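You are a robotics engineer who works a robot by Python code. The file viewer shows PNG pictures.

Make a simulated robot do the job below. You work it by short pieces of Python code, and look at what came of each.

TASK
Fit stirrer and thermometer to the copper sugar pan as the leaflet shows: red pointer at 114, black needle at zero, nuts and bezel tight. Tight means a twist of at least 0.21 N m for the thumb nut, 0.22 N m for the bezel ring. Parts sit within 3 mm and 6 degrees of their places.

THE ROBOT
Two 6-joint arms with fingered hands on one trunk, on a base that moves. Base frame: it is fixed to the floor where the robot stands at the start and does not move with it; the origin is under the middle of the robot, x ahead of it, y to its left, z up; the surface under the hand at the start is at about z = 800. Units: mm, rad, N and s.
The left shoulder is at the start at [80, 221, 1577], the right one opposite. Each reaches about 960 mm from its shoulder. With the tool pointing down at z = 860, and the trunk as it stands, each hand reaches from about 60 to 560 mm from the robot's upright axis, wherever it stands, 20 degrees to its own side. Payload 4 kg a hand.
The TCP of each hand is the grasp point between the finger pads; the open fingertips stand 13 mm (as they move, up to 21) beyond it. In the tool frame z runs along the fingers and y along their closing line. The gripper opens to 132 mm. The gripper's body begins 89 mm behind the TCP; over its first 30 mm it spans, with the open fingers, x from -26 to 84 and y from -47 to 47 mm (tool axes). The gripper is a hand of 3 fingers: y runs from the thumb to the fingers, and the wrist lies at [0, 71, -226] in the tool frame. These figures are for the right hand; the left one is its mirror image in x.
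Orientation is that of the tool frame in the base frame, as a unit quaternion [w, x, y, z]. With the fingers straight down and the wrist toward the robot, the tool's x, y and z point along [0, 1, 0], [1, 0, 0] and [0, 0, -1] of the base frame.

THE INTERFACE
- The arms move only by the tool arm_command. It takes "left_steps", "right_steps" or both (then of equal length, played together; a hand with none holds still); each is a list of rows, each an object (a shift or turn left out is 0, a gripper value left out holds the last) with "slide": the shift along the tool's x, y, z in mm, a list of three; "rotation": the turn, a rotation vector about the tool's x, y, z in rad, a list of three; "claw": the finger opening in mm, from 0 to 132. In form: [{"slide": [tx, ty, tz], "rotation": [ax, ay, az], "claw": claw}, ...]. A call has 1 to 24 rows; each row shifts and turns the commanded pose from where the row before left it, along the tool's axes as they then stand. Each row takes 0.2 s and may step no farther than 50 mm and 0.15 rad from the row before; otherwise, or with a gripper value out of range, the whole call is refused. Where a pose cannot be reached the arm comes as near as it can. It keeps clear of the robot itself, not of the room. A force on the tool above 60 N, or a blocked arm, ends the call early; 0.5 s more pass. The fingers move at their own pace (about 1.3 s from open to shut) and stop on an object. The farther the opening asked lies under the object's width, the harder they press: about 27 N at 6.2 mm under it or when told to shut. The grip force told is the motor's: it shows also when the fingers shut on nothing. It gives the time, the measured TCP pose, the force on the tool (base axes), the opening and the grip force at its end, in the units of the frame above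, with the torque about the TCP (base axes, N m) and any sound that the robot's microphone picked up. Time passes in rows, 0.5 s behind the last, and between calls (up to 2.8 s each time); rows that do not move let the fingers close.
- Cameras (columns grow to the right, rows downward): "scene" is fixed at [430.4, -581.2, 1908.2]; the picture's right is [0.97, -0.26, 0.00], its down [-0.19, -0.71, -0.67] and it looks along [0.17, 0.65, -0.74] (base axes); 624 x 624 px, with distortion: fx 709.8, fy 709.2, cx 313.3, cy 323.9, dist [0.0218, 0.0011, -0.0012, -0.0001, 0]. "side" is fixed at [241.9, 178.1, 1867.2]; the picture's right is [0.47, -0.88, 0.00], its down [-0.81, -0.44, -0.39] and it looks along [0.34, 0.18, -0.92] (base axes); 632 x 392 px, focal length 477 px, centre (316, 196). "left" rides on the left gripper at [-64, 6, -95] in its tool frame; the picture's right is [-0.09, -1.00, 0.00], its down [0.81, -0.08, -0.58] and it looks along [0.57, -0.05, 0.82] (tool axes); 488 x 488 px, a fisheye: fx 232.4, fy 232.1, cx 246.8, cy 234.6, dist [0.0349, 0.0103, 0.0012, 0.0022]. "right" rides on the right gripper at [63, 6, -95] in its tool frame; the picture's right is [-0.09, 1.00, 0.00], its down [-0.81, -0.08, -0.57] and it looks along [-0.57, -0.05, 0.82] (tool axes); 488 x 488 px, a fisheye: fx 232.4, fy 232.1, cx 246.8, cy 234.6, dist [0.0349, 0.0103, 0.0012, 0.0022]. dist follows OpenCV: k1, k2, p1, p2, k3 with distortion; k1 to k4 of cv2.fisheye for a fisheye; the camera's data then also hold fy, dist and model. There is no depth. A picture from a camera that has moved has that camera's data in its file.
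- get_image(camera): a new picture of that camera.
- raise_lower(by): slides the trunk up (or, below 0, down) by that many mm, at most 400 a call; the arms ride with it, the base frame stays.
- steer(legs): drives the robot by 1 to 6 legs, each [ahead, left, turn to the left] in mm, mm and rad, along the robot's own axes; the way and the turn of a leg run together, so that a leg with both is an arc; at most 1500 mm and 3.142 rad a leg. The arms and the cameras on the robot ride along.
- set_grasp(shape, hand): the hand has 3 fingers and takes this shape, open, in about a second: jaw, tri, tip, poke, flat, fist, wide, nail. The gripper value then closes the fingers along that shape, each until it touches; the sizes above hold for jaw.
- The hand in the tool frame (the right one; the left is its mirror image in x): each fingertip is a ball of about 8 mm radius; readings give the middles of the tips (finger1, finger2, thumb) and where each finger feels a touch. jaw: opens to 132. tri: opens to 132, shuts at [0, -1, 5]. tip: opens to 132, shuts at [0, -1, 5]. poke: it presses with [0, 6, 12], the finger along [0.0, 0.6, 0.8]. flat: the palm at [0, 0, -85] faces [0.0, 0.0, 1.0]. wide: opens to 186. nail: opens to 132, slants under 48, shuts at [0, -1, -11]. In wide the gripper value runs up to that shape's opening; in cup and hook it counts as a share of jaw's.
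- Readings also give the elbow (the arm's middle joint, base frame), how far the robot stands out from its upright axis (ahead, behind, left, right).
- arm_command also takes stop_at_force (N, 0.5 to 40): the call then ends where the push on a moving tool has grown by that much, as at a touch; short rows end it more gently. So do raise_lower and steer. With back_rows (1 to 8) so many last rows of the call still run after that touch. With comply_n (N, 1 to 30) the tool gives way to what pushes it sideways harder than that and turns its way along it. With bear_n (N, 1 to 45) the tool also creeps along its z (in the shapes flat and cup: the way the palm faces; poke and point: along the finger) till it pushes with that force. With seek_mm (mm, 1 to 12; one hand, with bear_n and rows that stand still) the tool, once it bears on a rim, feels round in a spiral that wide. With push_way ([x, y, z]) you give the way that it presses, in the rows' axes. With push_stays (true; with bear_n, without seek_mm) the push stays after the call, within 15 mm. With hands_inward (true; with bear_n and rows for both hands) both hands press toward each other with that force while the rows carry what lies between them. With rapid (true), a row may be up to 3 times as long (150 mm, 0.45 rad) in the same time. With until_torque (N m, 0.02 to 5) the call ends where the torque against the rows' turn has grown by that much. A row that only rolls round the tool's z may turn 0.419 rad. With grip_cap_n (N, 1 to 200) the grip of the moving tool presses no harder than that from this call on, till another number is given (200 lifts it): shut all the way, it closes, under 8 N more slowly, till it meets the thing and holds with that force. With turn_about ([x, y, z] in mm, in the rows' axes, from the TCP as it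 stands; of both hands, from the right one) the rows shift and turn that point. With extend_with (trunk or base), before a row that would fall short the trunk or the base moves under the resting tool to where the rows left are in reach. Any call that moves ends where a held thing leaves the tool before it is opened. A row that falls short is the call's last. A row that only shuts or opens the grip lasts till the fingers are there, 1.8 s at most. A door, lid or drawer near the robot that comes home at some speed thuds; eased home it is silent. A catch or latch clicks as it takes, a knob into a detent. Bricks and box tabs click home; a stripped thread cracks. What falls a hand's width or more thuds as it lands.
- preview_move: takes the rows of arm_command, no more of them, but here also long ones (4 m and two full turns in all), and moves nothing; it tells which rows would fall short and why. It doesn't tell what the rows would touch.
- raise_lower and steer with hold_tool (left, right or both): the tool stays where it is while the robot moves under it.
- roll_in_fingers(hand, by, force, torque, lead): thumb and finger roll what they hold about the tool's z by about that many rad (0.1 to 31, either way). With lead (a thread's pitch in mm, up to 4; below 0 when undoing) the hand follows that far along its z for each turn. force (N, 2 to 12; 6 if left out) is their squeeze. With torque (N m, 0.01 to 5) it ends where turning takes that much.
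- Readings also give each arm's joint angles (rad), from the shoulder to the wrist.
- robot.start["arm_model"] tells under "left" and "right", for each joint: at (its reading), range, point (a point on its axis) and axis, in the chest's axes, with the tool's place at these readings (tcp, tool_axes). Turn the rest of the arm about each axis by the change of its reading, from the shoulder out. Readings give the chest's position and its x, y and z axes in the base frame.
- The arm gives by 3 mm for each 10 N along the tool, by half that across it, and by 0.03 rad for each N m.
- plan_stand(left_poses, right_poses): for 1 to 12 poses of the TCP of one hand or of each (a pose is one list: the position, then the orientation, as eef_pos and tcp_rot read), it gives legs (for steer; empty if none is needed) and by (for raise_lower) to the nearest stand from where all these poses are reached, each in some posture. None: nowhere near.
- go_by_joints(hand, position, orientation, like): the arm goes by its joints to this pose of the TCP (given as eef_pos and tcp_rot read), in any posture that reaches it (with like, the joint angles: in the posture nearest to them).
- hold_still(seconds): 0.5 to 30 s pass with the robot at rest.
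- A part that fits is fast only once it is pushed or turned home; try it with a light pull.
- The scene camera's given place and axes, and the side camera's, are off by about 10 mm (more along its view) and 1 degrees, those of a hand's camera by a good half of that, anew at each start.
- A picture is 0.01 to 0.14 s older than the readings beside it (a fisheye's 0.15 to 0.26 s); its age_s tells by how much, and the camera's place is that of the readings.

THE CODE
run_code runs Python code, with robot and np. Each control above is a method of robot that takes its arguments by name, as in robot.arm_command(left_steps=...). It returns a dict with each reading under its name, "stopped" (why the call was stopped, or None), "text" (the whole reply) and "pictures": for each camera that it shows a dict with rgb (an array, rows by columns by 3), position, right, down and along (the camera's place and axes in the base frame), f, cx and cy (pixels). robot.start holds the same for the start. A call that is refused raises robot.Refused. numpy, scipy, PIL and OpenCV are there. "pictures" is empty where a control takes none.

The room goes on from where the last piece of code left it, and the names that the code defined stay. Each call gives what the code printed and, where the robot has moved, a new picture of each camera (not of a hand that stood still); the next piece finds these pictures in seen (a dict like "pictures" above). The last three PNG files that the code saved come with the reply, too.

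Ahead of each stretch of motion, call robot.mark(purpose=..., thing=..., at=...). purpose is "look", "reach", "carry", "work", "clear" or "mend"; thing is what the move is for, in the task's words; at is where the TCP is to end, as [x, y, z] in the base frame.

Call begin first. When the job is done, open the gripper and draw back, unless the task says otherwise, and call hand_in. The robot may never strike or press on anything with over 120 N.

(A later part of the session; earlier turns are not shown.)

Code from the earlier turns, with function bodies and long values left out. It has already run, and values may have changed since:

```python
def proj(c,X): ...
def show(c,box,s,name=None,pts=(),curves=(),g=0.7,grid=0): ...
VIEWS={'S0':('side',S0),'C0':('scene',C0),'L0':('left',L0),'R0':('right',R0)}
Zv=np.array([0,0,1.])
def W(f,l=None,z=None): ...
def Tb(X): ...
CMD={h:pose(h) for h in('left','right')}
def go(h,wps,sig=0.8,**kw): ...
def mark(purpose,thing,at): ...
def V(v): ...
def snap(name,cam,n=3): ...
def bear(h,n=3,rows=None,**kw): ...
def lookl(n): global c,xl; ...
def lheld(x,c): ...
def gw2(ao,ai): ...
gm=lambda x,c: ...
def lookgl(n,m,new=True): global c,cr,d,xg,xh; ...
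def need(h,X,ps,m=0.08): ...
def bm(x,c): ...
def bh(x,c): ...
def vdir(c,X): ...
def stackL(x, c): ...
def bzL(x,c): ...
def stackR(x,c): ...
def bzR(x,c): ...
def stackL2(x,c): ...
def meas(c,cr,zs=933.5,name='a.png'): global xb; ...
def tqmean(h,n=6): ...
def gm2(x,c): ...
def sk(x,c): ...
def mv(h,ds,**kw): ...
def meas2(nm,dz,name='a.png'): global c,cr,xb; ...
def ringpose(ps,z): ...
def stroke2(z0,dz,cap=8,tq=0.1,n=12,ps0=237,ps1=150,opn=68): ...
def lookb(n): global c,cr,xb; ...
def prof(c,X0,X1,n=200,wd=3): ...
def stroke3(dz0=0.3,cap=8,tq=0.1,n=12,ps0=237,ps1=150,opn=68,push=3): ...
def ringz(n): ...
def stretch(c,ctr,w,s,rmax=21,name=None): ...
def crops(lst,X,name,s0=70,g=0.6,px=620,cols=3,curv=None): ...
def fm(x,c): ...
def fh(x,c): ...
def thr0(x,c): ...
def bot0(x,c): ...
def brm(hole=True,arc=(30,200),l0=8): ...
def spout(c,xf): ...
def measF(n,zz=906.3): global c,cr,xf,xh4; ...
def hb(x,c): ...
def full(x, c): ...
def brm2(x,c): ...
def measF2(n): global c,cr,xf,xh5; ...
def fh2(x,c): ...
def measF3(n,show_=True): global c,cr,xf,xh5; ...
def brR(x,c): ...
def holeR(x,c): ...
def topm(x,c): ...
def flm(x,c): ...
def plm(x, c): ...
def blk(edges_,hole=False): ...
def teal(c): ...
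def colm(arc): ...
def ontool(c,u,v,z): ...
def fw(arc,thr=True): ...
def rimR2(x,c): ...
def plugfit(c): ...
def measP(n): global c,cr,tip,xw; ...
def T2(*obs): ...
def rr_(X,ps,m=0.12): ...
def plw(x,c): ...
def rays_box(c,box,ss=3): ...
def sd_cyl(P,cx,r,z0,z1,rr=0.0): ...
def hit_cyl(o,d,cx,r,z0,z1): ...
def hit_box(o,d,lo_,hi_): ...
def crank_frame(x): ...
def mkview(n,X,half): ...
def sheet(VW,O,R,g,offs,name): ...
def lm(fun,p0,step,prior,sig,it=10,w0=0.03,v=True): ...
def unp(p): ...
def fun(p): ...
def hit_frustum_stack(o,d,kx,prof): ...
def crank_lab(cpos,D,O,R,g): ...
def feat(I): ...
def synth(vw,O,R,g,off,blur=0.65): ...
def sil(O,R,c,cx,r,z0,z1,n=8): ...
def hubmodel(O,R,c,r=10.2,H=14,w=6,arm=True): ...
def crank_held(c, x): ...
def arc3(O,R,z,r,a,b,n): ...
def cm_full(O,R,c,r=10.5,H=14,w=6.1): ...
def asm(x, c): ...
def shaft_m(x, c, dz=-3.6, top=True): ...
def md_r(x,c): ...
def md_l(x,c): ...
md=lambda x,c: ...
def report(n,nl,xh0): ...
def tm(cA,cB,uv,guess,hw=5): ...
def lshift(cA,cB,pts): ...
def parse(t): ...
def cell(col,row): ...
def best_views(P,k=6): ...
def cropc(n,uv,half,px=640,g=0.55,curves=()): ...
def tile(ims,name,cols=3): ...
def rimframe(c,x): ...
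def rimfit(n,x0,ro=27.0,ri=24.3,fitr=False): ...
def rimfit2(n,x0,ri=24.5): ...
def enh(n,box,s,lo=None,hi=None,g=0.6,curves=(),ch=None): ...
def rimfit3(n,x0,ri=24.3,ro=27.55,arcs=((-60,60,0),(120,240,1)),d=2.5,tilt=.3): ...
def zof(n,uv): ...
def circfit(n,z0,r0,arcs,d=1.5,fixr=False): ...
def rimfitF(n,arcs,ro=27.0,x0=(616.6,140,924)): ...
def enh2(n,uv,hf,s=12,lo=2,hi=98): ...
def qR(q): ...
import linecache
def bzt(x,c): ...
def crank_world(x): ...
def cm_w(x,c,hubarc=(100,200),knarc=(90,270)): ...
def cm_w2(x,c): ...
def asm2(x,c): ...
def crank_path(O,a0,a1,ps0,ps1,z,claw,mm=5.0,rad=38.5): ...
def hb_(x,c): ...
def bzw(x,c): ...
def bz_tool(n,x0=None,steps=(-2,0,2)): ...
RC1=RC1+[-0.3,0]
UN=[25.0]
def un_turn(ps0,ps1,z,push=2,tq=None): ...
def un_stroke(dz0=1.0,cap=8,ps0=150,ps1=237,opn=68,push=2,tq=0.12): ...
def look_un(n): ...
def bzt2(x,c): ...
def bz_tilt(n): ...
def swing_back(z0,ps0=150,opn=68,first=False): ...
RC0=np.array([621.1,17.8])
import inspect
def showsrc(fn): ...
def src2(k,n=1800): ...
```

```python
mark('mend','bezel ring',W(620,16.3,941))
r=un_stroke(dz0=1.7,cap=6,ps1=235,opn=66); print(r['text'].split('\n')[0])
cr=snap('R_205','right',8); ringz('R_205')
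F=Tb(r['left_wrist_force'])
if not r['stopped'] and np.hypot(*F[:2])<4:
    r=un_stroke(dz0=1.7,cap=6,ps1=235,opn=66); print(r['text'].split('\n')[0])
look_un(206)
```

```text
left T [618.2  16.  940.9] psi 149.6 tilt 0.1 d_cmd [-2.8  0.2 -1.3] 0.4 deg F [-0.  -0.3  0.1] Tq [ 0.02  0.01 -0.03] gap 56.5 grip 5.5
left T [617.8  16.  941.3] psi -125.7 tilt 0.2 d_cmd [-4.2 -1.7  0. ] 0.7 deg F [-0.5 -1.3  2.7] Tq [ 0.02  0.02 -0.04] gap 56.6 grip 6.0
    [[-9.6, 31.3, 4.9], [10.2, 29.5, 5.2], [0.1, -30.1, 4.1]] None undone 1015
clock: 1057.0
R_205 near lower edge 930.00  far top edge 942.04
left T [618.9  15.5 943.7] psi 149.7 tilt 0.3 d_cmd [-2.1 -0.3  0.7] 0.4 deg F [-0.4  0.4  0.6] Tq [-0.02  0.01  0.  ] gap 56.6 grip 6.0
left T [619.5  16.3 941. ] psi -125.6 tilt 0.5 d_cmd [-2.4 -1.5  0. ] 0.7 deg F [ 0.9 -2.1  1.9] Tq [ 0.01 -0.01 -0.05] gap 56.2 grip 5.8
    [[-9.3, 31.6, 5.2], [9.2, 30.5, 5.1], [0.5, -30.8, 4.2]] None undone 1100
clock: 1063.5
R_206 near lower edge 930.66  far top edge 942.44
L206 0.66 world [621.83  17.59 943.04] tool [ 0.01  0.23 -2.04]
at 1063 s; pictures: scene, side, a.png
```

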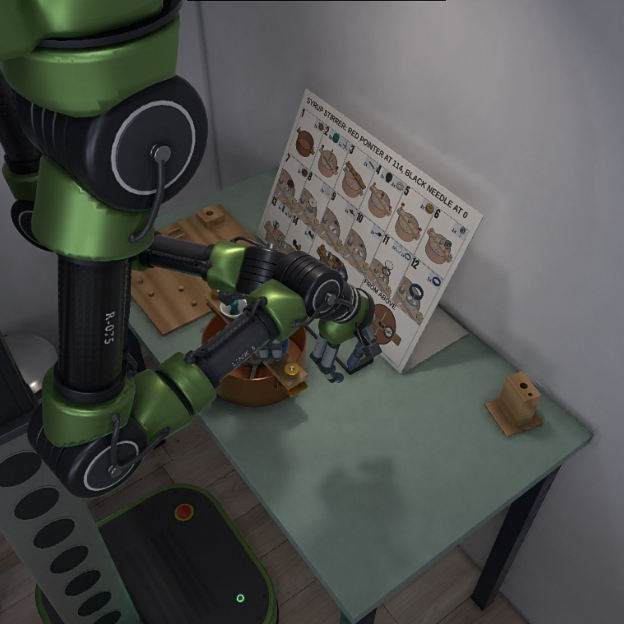

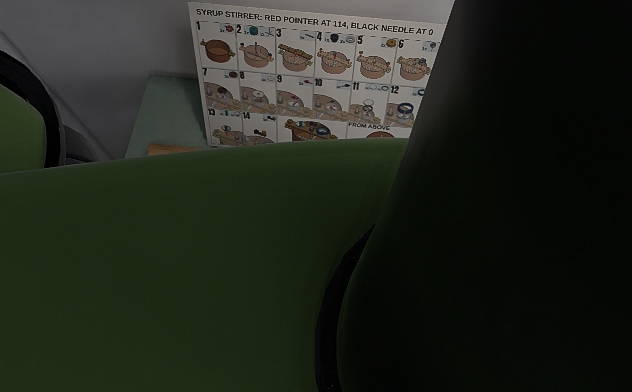

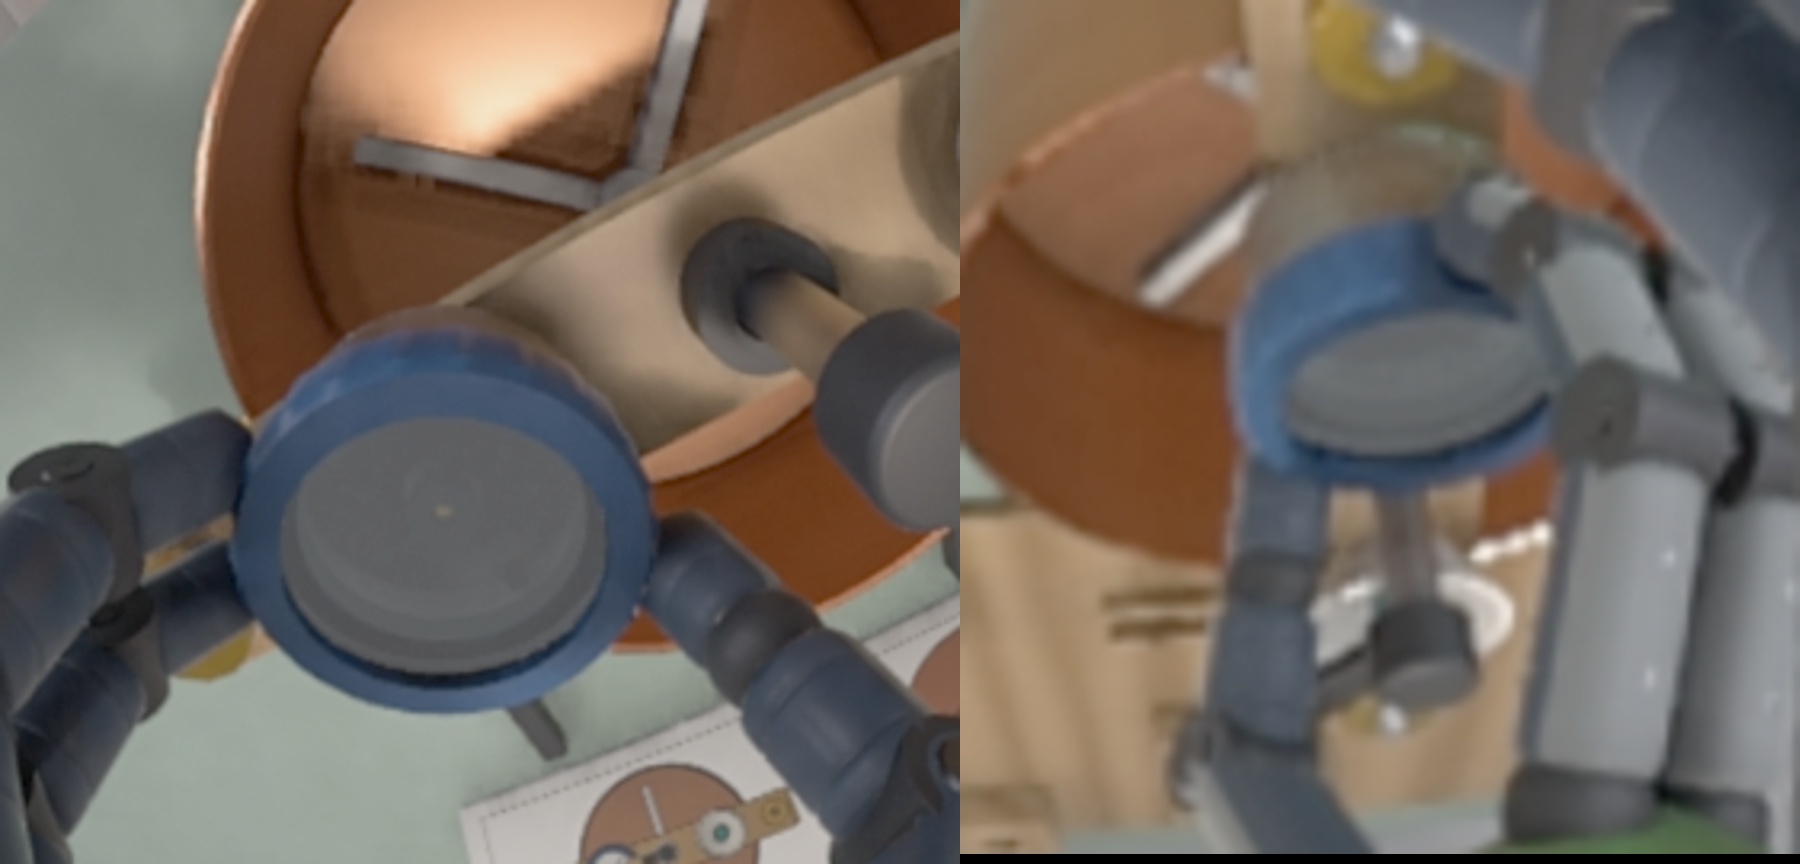

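```python
for n in ['R_147','R_148','R72','R_149','R_150','R_151','R_152','R_153','R_154','R_155','R_156']:
    if n in VIEWS: ringz(n)
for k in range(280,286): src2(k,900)
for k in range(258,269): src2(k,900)
```

```text
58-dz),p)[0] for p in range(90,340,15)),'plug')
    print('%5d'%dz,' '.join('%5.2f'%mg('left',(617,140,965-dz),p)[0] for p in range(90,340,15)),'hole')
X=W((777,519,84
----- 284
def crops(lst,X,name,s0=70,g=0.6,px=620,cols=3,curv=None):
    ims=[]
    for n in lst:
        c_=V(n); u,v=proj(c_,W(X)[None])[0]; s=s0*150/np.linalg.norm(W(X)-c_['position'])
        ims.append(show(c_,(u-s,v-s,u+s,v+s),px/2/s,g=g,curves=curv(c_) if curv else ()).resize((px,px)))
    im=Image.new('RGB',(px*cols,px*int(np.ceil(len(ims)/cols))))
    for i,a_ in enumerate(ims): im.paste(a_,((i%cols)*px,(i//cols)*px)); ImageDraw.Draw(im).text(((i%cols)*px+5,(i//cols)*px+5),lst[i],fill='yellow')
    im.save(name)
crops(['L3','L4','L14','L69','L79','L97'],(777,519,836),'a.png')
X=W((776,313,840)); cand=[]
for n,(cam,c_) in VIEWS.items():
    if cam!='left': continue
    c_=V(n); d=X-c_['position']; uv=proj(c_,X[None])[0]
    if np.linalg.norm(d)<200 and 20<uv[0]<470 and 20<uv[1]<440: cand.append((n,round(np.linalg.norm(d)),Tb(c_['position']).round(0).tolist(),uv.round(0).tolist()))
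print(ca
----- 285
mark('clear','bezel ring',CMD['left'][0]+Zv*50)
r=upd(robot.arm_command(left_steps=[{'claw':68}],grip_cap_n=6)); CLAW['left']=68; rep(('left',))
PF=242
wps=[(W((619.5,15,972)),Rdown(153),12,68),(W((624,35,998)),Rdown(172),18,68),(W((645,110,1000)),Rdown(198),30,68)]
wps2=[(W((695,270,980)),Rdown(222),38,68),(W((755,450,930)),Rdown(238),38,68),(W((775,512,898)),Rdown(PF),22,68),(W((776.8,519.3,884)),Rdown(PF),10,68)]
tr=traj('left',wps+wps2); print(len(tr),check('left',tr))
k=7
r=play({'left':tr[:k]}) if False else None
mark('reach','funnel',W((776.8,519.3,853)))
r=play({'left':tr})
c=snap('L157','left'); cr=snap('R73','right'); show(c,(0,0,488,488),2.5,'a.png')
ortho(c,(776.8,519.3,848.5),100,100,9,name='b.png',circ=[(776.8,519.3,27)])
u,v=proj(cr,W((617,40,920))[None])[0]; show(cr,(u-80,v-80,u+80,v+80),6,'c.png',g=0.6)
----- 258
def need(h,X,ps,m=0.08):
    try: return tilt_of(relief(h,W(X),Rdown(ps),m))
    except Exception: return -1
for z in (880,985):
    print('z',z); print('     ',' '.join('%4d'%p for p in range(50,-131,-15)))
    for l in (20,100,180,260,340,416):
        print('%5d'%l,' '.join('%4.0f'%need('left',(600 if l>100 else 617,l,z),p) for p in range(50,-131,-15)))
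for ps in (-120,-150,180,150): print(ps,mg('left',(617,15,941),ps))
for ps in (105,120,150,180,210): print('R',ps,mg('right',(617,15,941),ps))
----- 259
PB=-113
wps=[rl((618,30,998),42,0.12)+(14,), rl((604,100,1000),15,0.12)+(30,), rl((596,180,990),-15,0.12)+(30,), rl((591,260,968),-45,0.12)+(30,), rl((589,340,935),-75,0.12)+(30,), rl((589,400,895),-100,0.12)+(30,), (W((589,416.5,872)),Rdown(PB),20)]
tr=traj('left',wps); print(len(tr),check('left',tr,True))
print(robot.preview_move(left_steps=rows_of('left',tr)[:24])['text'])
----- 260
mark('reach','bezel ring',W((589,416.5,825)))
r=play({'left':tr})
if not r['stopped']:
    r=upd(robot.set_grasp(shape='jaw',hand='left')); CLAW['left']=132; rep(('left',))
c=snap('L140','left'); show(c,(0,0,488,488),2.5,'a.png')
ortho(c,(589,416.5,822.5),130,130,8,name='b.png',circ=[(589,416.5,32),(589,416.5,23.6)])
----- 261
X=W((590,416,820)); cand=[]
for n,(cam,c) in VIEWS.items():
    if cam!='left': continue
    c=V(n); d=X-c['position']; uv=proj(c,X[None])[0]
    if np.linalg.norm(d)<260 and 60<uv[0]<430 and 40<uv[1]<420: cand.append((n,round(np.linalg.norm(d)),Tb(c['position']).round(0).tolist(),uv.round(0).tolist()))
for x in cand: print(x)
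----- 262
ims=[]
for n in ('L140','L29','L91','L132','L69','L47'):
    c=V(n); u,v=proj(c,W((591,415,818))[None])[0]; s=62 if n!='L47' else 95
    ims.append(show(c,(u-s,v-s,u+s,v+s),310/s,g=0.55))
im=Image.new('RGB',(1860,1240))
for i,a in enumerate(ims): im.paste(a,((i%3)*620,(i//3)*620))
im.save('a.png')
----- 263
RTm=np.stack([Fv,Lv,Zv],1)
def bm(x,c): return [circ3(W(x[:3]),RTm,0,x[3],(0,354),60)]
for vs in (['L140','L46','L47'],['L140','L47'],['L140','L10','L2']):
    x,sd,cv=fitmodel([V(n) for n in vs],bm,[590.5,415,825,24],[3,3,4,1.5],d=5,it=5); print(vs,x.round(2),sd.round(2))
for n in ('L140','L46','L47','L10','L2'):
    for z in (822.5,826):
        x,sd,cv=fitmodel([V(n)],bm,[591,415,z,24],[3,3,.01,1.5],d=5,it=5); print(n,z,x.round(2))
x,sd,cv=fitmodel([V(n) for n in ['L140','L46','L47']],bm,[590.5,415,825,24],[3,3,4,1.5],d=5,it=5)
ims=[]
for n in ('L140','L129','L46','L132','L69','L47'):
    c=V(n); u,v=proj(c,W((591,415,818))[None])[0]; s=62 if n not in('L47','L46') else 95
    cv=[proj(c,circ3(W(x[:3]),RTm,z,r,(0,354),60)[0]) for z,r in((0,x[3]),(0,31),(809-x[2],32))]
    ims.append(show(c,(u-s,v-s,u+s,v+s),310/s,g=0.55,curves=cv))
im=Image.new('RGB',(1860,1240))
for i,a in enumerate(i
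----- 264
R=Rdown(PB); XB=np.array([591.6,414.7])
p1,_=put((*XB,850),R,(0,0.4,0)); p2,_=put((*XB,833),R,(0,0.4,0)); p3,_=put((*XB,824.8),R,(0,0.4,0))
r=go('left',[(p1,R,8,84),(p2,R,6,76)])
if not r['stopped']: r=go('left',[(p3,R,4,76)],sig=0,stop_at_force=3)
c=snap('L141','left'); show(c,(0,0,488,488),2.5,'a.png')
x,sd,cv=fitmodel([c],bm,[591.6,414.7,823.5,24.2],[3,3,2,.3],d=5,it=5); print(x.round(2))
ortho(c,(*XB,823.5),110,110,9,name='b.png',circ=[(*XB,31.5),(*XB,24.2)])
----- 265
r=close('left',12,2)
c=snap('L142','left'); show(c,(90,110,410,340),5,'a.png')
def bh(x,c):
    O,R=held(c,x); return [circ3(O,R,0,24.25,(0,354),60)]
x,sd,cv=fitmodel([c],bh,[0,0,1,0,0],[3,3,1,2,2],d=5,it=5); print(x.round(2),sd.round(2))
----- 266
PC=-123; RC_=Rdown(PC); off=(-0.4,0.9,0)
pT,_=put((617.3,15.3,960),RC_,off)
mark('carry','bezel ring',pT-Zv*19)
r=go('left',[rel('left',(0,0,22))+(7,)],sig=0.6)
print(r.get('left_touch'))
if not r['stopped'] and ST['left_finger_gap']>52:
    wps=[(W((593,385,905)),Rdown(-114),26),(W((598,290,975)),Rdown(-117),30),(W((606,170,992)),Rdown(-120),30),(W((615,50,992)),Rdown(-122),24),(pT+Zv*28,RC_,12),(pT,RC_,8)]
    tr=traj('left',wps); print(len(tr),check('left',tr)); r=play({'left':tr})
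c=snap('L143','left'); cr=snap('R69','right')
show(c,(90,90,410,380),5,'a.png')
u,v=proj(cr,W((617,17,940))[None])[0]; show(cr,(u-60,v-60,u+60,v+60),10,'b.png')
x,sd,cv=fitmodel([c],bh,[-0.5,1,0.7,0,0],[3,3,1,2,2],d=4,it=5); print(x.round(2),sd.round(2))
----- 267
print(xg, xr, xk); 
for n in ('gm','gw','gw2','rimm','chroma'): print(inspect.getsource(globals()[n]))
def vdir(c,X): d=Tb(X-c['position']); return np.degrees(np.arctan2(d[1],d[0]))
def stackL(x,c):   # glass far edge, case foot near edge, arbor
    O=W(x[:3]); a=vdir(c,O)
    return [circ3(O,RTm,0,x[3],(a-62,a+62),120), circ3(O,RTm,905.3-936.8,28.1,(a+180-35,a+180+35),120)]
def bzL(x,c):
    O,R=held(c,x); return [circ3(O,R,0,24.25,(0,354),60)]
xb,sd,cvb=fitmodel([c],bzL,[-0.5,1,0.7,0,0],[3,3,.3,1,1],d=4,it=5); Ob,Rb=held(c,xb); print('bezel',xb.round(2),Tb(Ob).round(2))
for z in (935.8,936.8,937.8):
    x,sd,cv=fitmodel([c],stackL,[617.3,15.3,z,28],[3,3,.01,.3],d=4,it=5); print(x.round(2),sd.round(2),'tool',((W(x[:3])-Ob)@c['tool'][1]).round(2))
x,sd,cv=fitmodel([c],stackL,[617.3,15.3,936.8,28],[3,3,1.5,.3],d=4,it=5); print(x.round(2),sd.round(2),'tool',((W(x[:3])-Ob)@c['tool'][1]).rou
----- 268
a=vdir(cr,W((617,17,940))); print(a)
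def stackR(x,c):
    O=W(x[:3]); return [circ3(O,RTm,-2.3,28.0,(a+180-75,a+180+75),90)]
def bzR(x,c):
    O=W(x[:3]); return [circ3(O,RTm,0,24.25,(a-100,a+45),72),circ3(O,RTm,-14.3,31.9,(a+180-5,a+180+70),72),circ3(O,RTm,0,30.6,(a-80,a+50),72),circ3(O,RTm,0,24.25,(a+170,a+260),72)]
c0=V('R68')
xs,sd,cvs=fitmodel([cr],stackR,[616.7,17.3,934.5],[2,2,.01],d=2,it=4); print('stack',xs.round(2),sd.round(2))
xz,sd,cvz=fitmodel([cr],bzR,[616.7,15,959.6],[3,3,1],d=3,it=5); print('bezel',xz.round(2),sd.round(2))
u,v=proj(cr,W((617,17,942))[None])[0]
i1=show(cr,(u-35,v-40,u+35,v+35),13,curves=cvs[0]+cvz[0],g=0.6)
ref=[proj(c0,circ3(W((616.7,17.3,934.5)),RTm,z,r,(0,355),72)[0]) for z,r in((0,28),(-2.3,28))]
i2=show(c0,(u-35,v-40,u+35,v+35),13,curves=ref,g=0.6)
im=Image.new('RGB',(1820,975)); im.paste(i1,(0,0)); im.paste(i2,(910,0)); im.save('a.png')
at 1063 s; pictures: none, as the robot has not moved
```

```python
for n in ['R_147','R_148','R72','R_149','R_150','R_151','R_152','R_153','R_154','R_155','R_156']+['R_%d'%i for i in range(194,207)]:
    if n in VIEWS:
        try: ringz(n)
        except Exception as e: print(n,e)
```

```text
R_147 near lower edge 933.52  far top edge 944.21
R_148 near lower edge 929.13  far top edge 941.73
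R72 near lower edge 928.52  far top edge 941.69
R_149 near lower edge 928.51  far top edge 941.70
R_150 near lower edge 929.60  far top edge 941.62
R_151 near lower edge 927.69  far top edge 940.95
R_152 near lower edge 926.51  far top edge 940.21
R_153 near lower edge 924.48  far top edge 938.64
R_154 near lower edge 923.11  far top edge 938.81
R_155 near lower edge 923.12  far top edge 937.98
R_198 near lower edge 932.52  far top edge 940.69
R_199 near lower edge 925.92  far top edge 938.56
R_201 near lower edge 926.86  far top edge 939.11
R_202 near lower edge 928.56  far top edge 940.81
R_203 near lower edge 929.46  far top edge 941.77
R_204 near lower edge 929.46  far top edge 941.74
R_205 near lower edge 930.00  far top edge 942.04
R_206 near lower edge 930.66  far top edge 942.44
at 1063 s; pictures: none, as the robot has not moved
```

```python
p,R=CMD['left']
mark('mend','bezel ring',p+Zv*30)
r=go('left',[(p+W(-0.3,0.2,5.5),R,1.2,0)],sig=0.3,grip_cap_n=9)
print(r['text'].split('\n')[0], r.get('left_touch'), r.get('heard'))
look_un(207)
ims=[show(V(n),(u-50,v-55,u+50,v+60),8,g=0.6) for n in ('R_206','R_207') for u,v in [proj(V(n),W([617,17,930])[None])[0]]]
tile(ims,'b.png',2)
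```

```text
left T [617.9  18.4 946. ] psi -125.8 tilt 0.6 d_cmd [-3.8  0.4 -0.5] 1.0 deg F [-0.8  0.2 -2.7] Tq [-0.03  0.03 -0.02] gap 56.0 grip 8.9
clock: 1064.9 [[-10.2, 29.4, 4.9], [8.6, 31.5, 5.0], [1.2, -30.2, 4.0]] None
R_207 near lower edge 934.38  far top edge 946.32
L207 0.75 world [621.26  18.03 948.81] tool [-0.35  0.19 -2.31]
at 1065 s; pictures: scene, left, side, a.png, b.png
```

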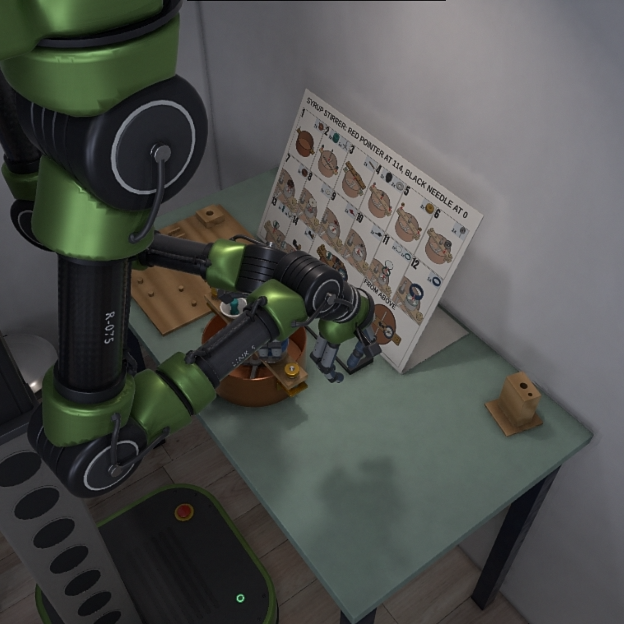

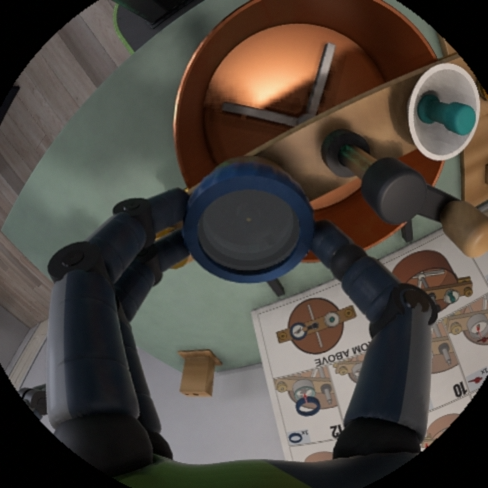

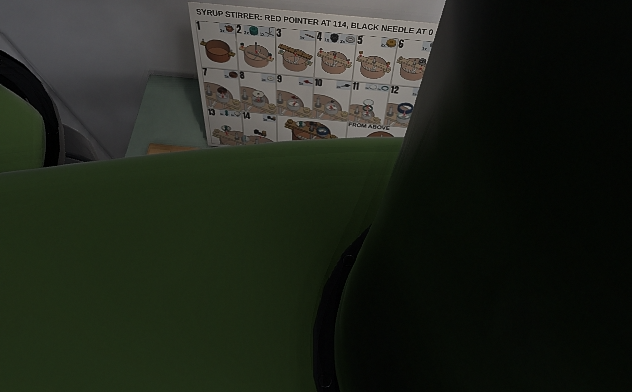

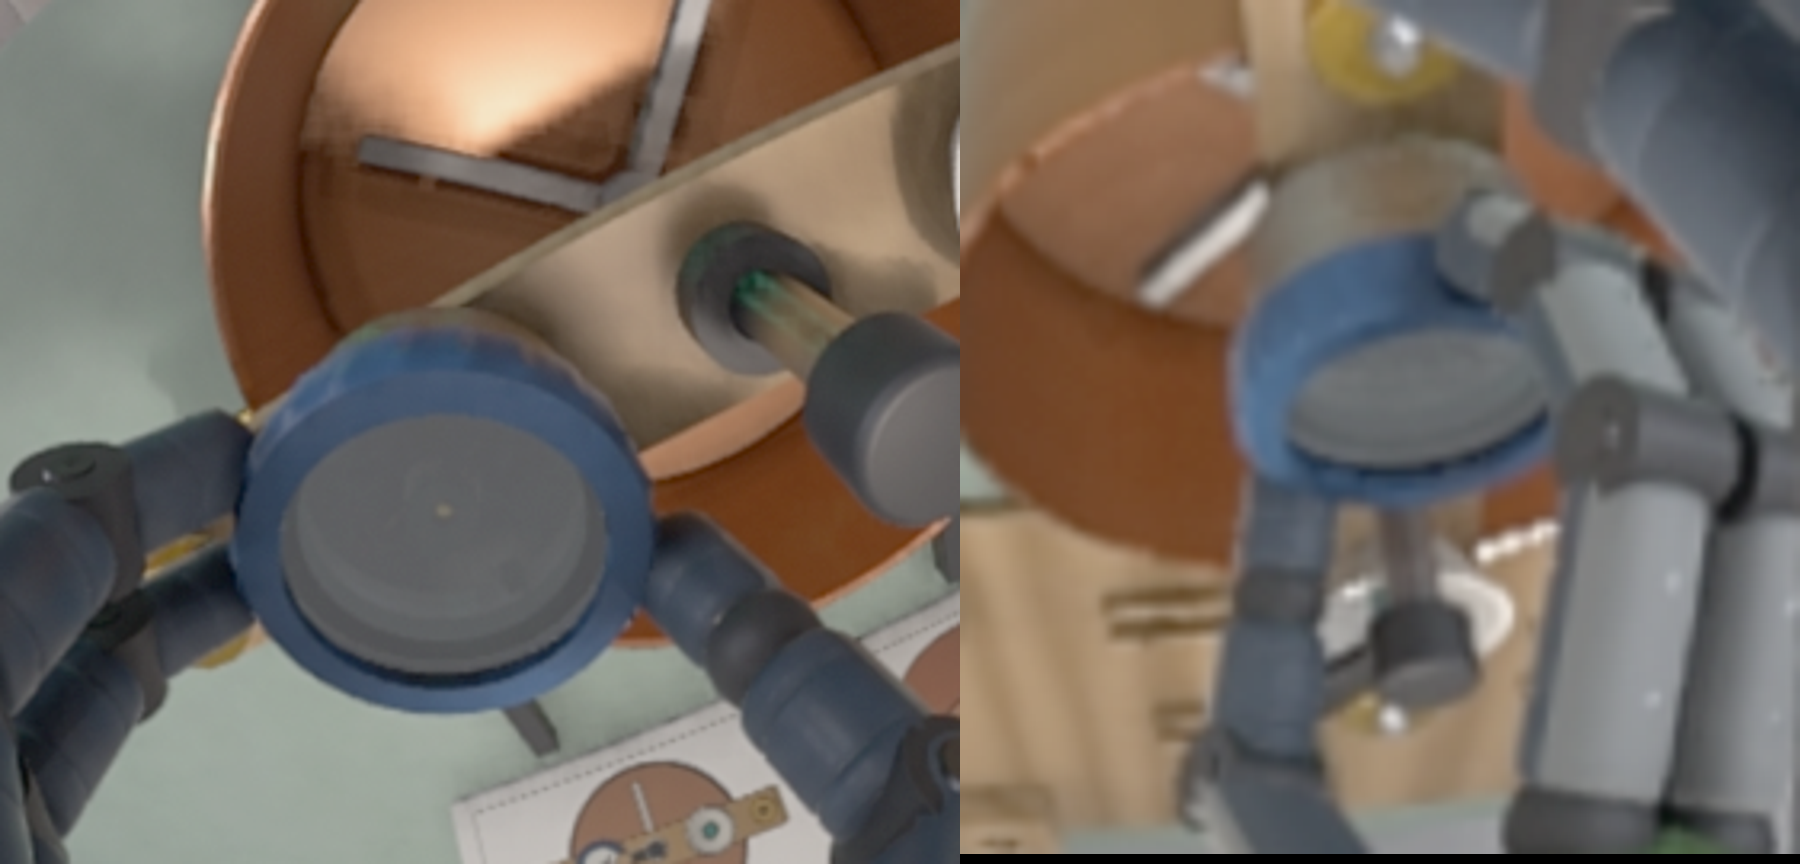

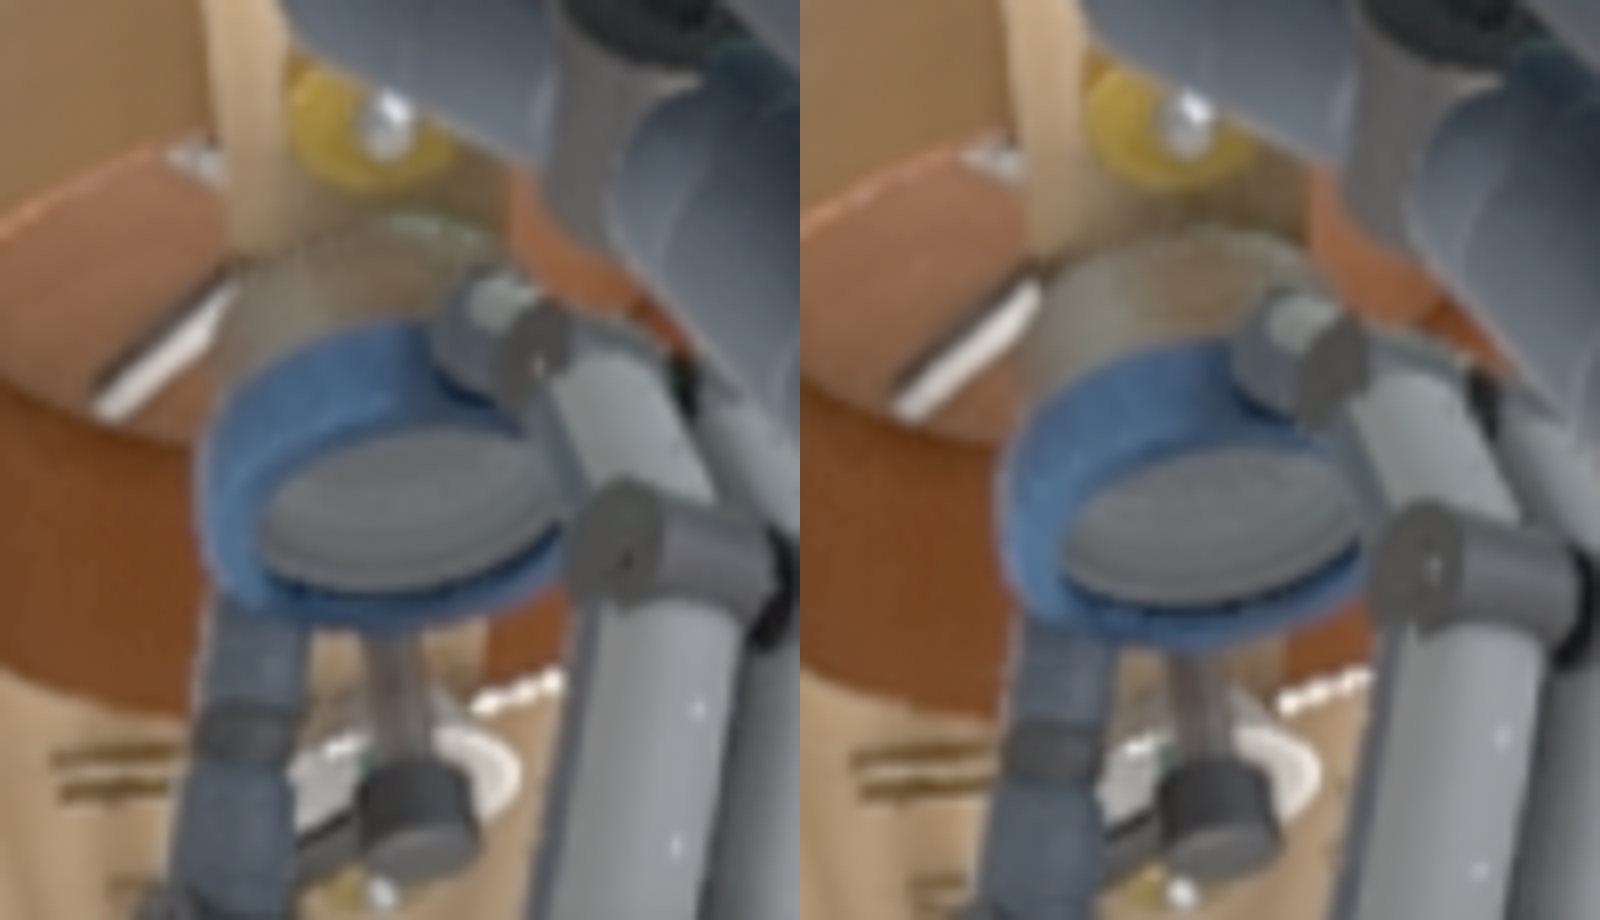

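```python
p,R=CMD['left']
mark('mend','bezel ring',p-Zv*5.5)
r=go('left',[(p+W(0.3,-0.2,-5.0),R,1.2,0)],sig=0.3,grip_cap_n=6)
r=bear('left',2)
print(r['text'].split('\n')[0], r.get('heard'))
look_un(208)
ims=[show(V(n),(u-50,v-55,u+50,v+60),8,g=0.6) for n in ('R_206','R_208') for u,v in [proj(V(n),W([617,17,930])[None])[0]]]
tile(ims,'b.png',2)
```

```text
left T [619.7  16.3 943.1] psi -125.6 tilt 0.5 d_cmd [-2.2 -1.5  1.6] 0.7 deg F [-0.5 -0.5  1.7] Tq [ 0.03 -0.    0.  ] gap 56.1 grip 5.5
left T [619.7  16.3 943.1] psi -125.6 tilt 0.5 d_cmd [-2.2 -1.5  0. ] 0.7 deg F [-1.2  0.4  1.2] Tq [ 0.03 -0.   -0.04] gap 56.1 grip 6.1
[[-11.5, 36.1, 4.9], [12.2, 36.0, 5.3], [-0.1, -37.2, 4.6]] [[-9.8, 31.2, 5.3], [8.6, 31.0, 4.7], [1.3, -29.8, 3.5]] [-1.68, -0.36, 1.29]
clock: 1067.0 None
R_208 near lower edge 930.56  far top edge 942.41
L208 0.66 world [621.7   17.54 945.28] tool [-0.07  0.34 -2.18]
at 1067 s; pictures: scene, left, side, a.png, b.png
```

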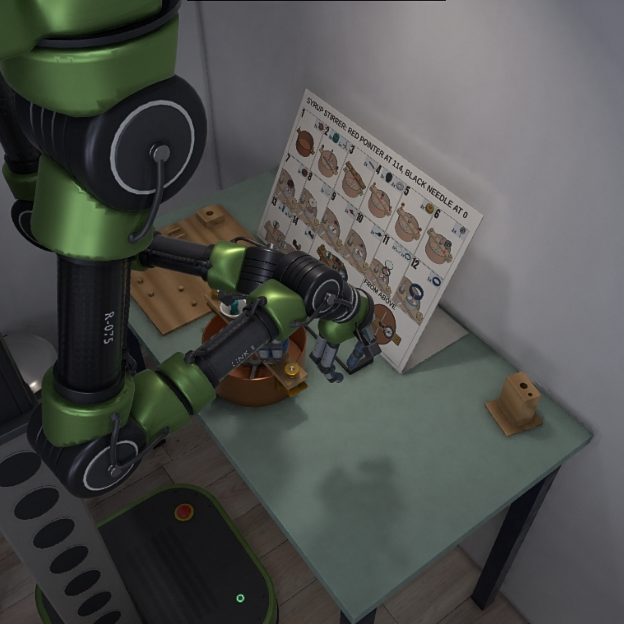

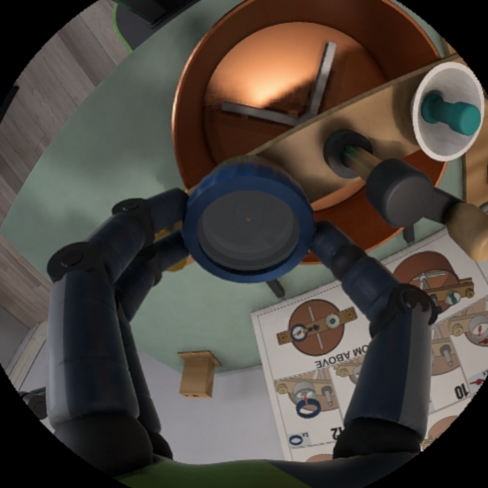

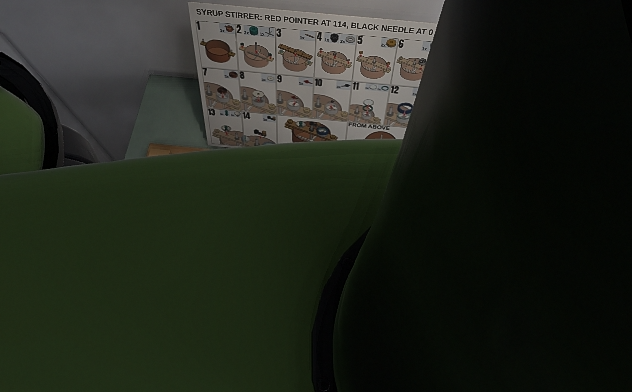

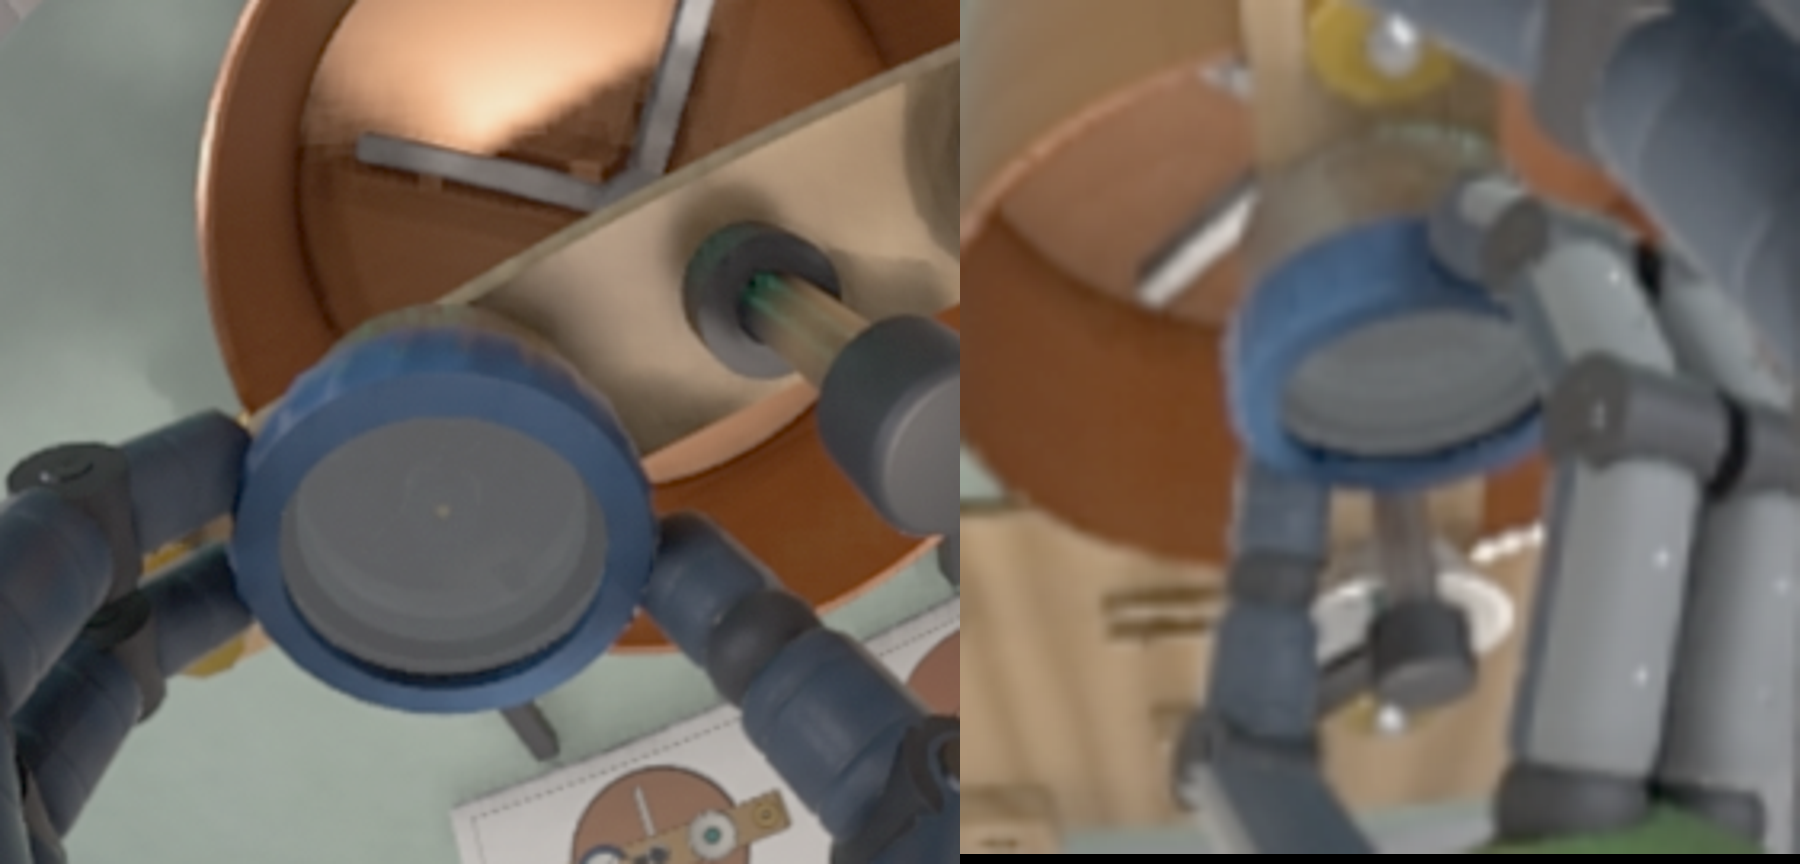

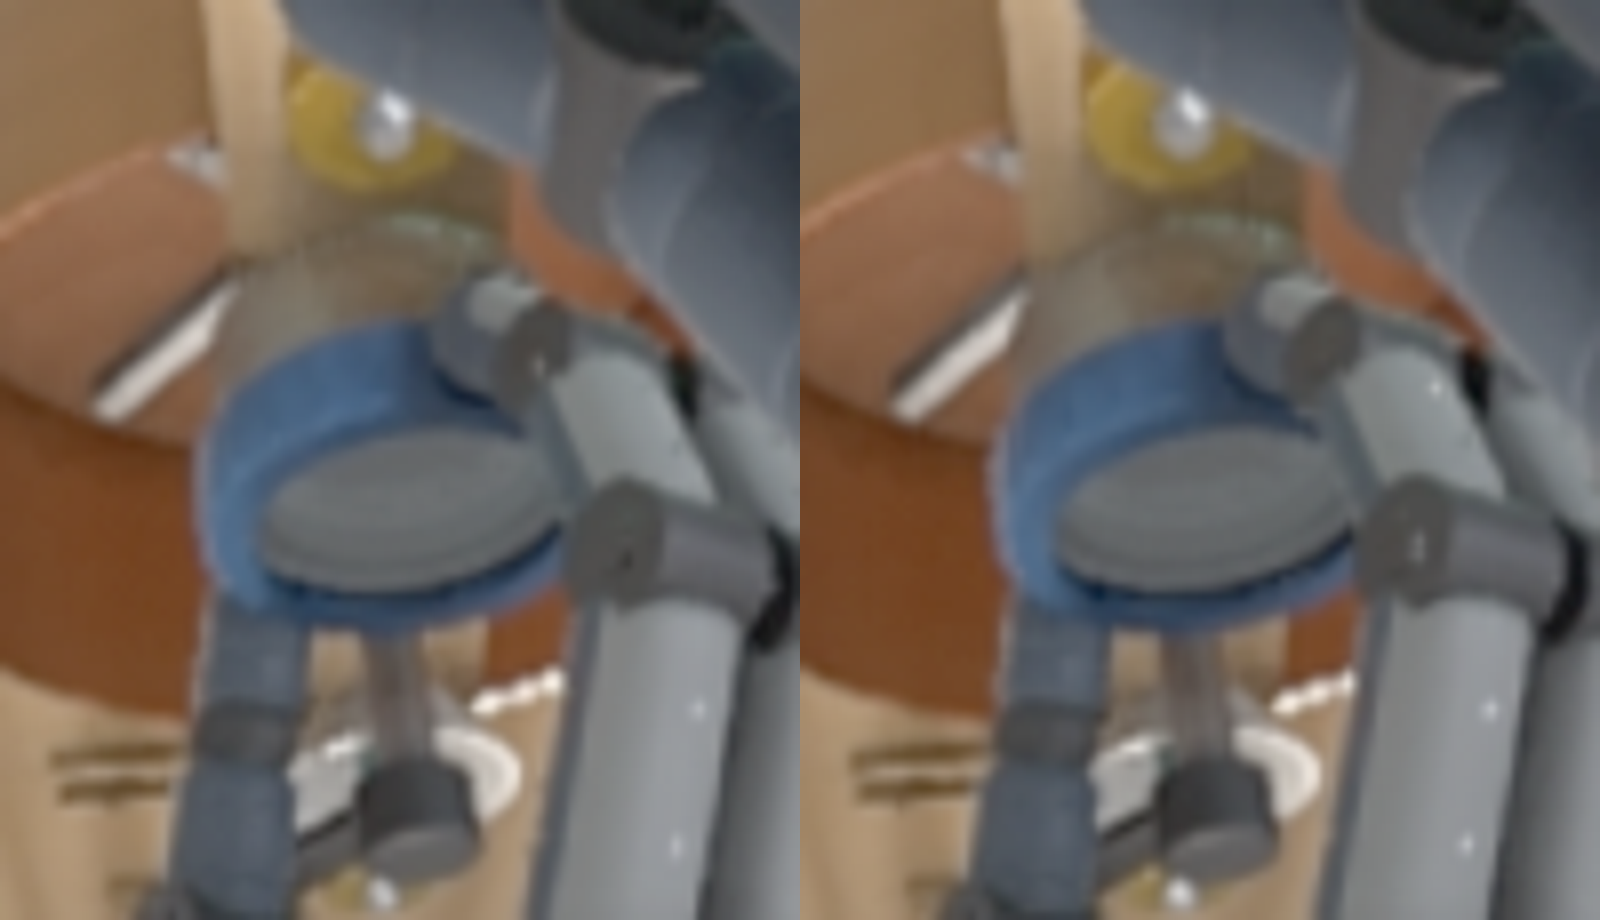

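```python
mark('mend','bezel ring',W(620,16.3,943))
for i,n in enumerate((209,210,211)):
    r=un_stroke(dz0=943.3+0.35*i-CMD['left'][0][2],cap=6,ps1=235,opn=66); print([l for l in r['text'].split('\n') if 'heard' in l or 'sound' in l])
    cr=snap('R_%d'%n,'right',8); ringz('R_%d'%n)
    F=Tb(r['left_wrist_force'])
    if r['stopped'] or np.hypot(*F[:2])>4: break
look_un(212)
```

```text
left T [617.8  15.7 940.1] psi 149.7 tilt 0.5 d_cmd [-3.2 -0.1 -3.2] 0.6 deg F [-0.3  0.7  0. ] Tq [0.05 0.01 0.  ] gap 56.3 grip 5.8
left T [620.2  17.5 940.3] psi -125.3 tilt 0.1 d_cmd [-1.7 -0.2  0. ] 0.3 deg F [ 0.7 -0.2  2.4] Tq [ 0.05 -0.05 -0.02] gap 56.3 grip 6.3
    [[-9.0, 31.1, 4.2], [9.1, 31.3, 5.0], [0.1, -29.7, 4.0]] None undone 1185
[]
R_209 near lower edge 930.71  far top edge 942.76
left T [617.4  14.7 944.3] psi 149.7 tilt 0.3 d_cmd [-3.7 -1.1  0.6] 0.4 deg F [ 0.3 -0.4  0.2] Tq [0.03 0.02 0.  ] gap 56.5 grip 5.9
left T [619.7  17.9 943.1] psi -125.4 tilt 0.3 d_cmd [-2.2  0.2  0. ] 0.5 deg F [-0.2 -1.   1.4] Tq [ 0.01 -0.04 -0.04] gap 56.9 grip 5.6
    [[-11.1, 30.7, 4.8], [9.6, 29.3, 4.5], [-0.9, -30.2, 4.3]] None undone 1270
[]
R_210 near lower edge 931.21  far top edge 942.60
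left T [618.8  16.1 942.1] psi 149.7 tilt 0.4 d_cmd [-2.2  0.3 -1.9] 0.5 deg F [-0.1 -0.7 -0.2] Tq [-0.03  0.01  0.01] gap 56.9 grip 6.4
left T [619.6  17.5 943.2] psi -125.7 tilt 0.4 d_cmd [-2.4 -0.3  0. ] 0.8 deg F [ 0.3 -1.6  2.4] Tq [ 0.03 -0.   -0.03] gap 56.6 grip 6.0
    [[-9.7, 31.4, 4.8], [10.6, 29.8, 4.6], [-0.6, -31.0, 3.9]] None undone 1355
[]
R_211 near lower edge 930.70  far top edge 942.50
R_212 near lower edge 930.69  far top edge 942.51
L212 0.71 world [621.55  17.92 944.53] tool [-0.41  0.12 -1.33]
at 1086 s; pictures: scene, side, a.png
```

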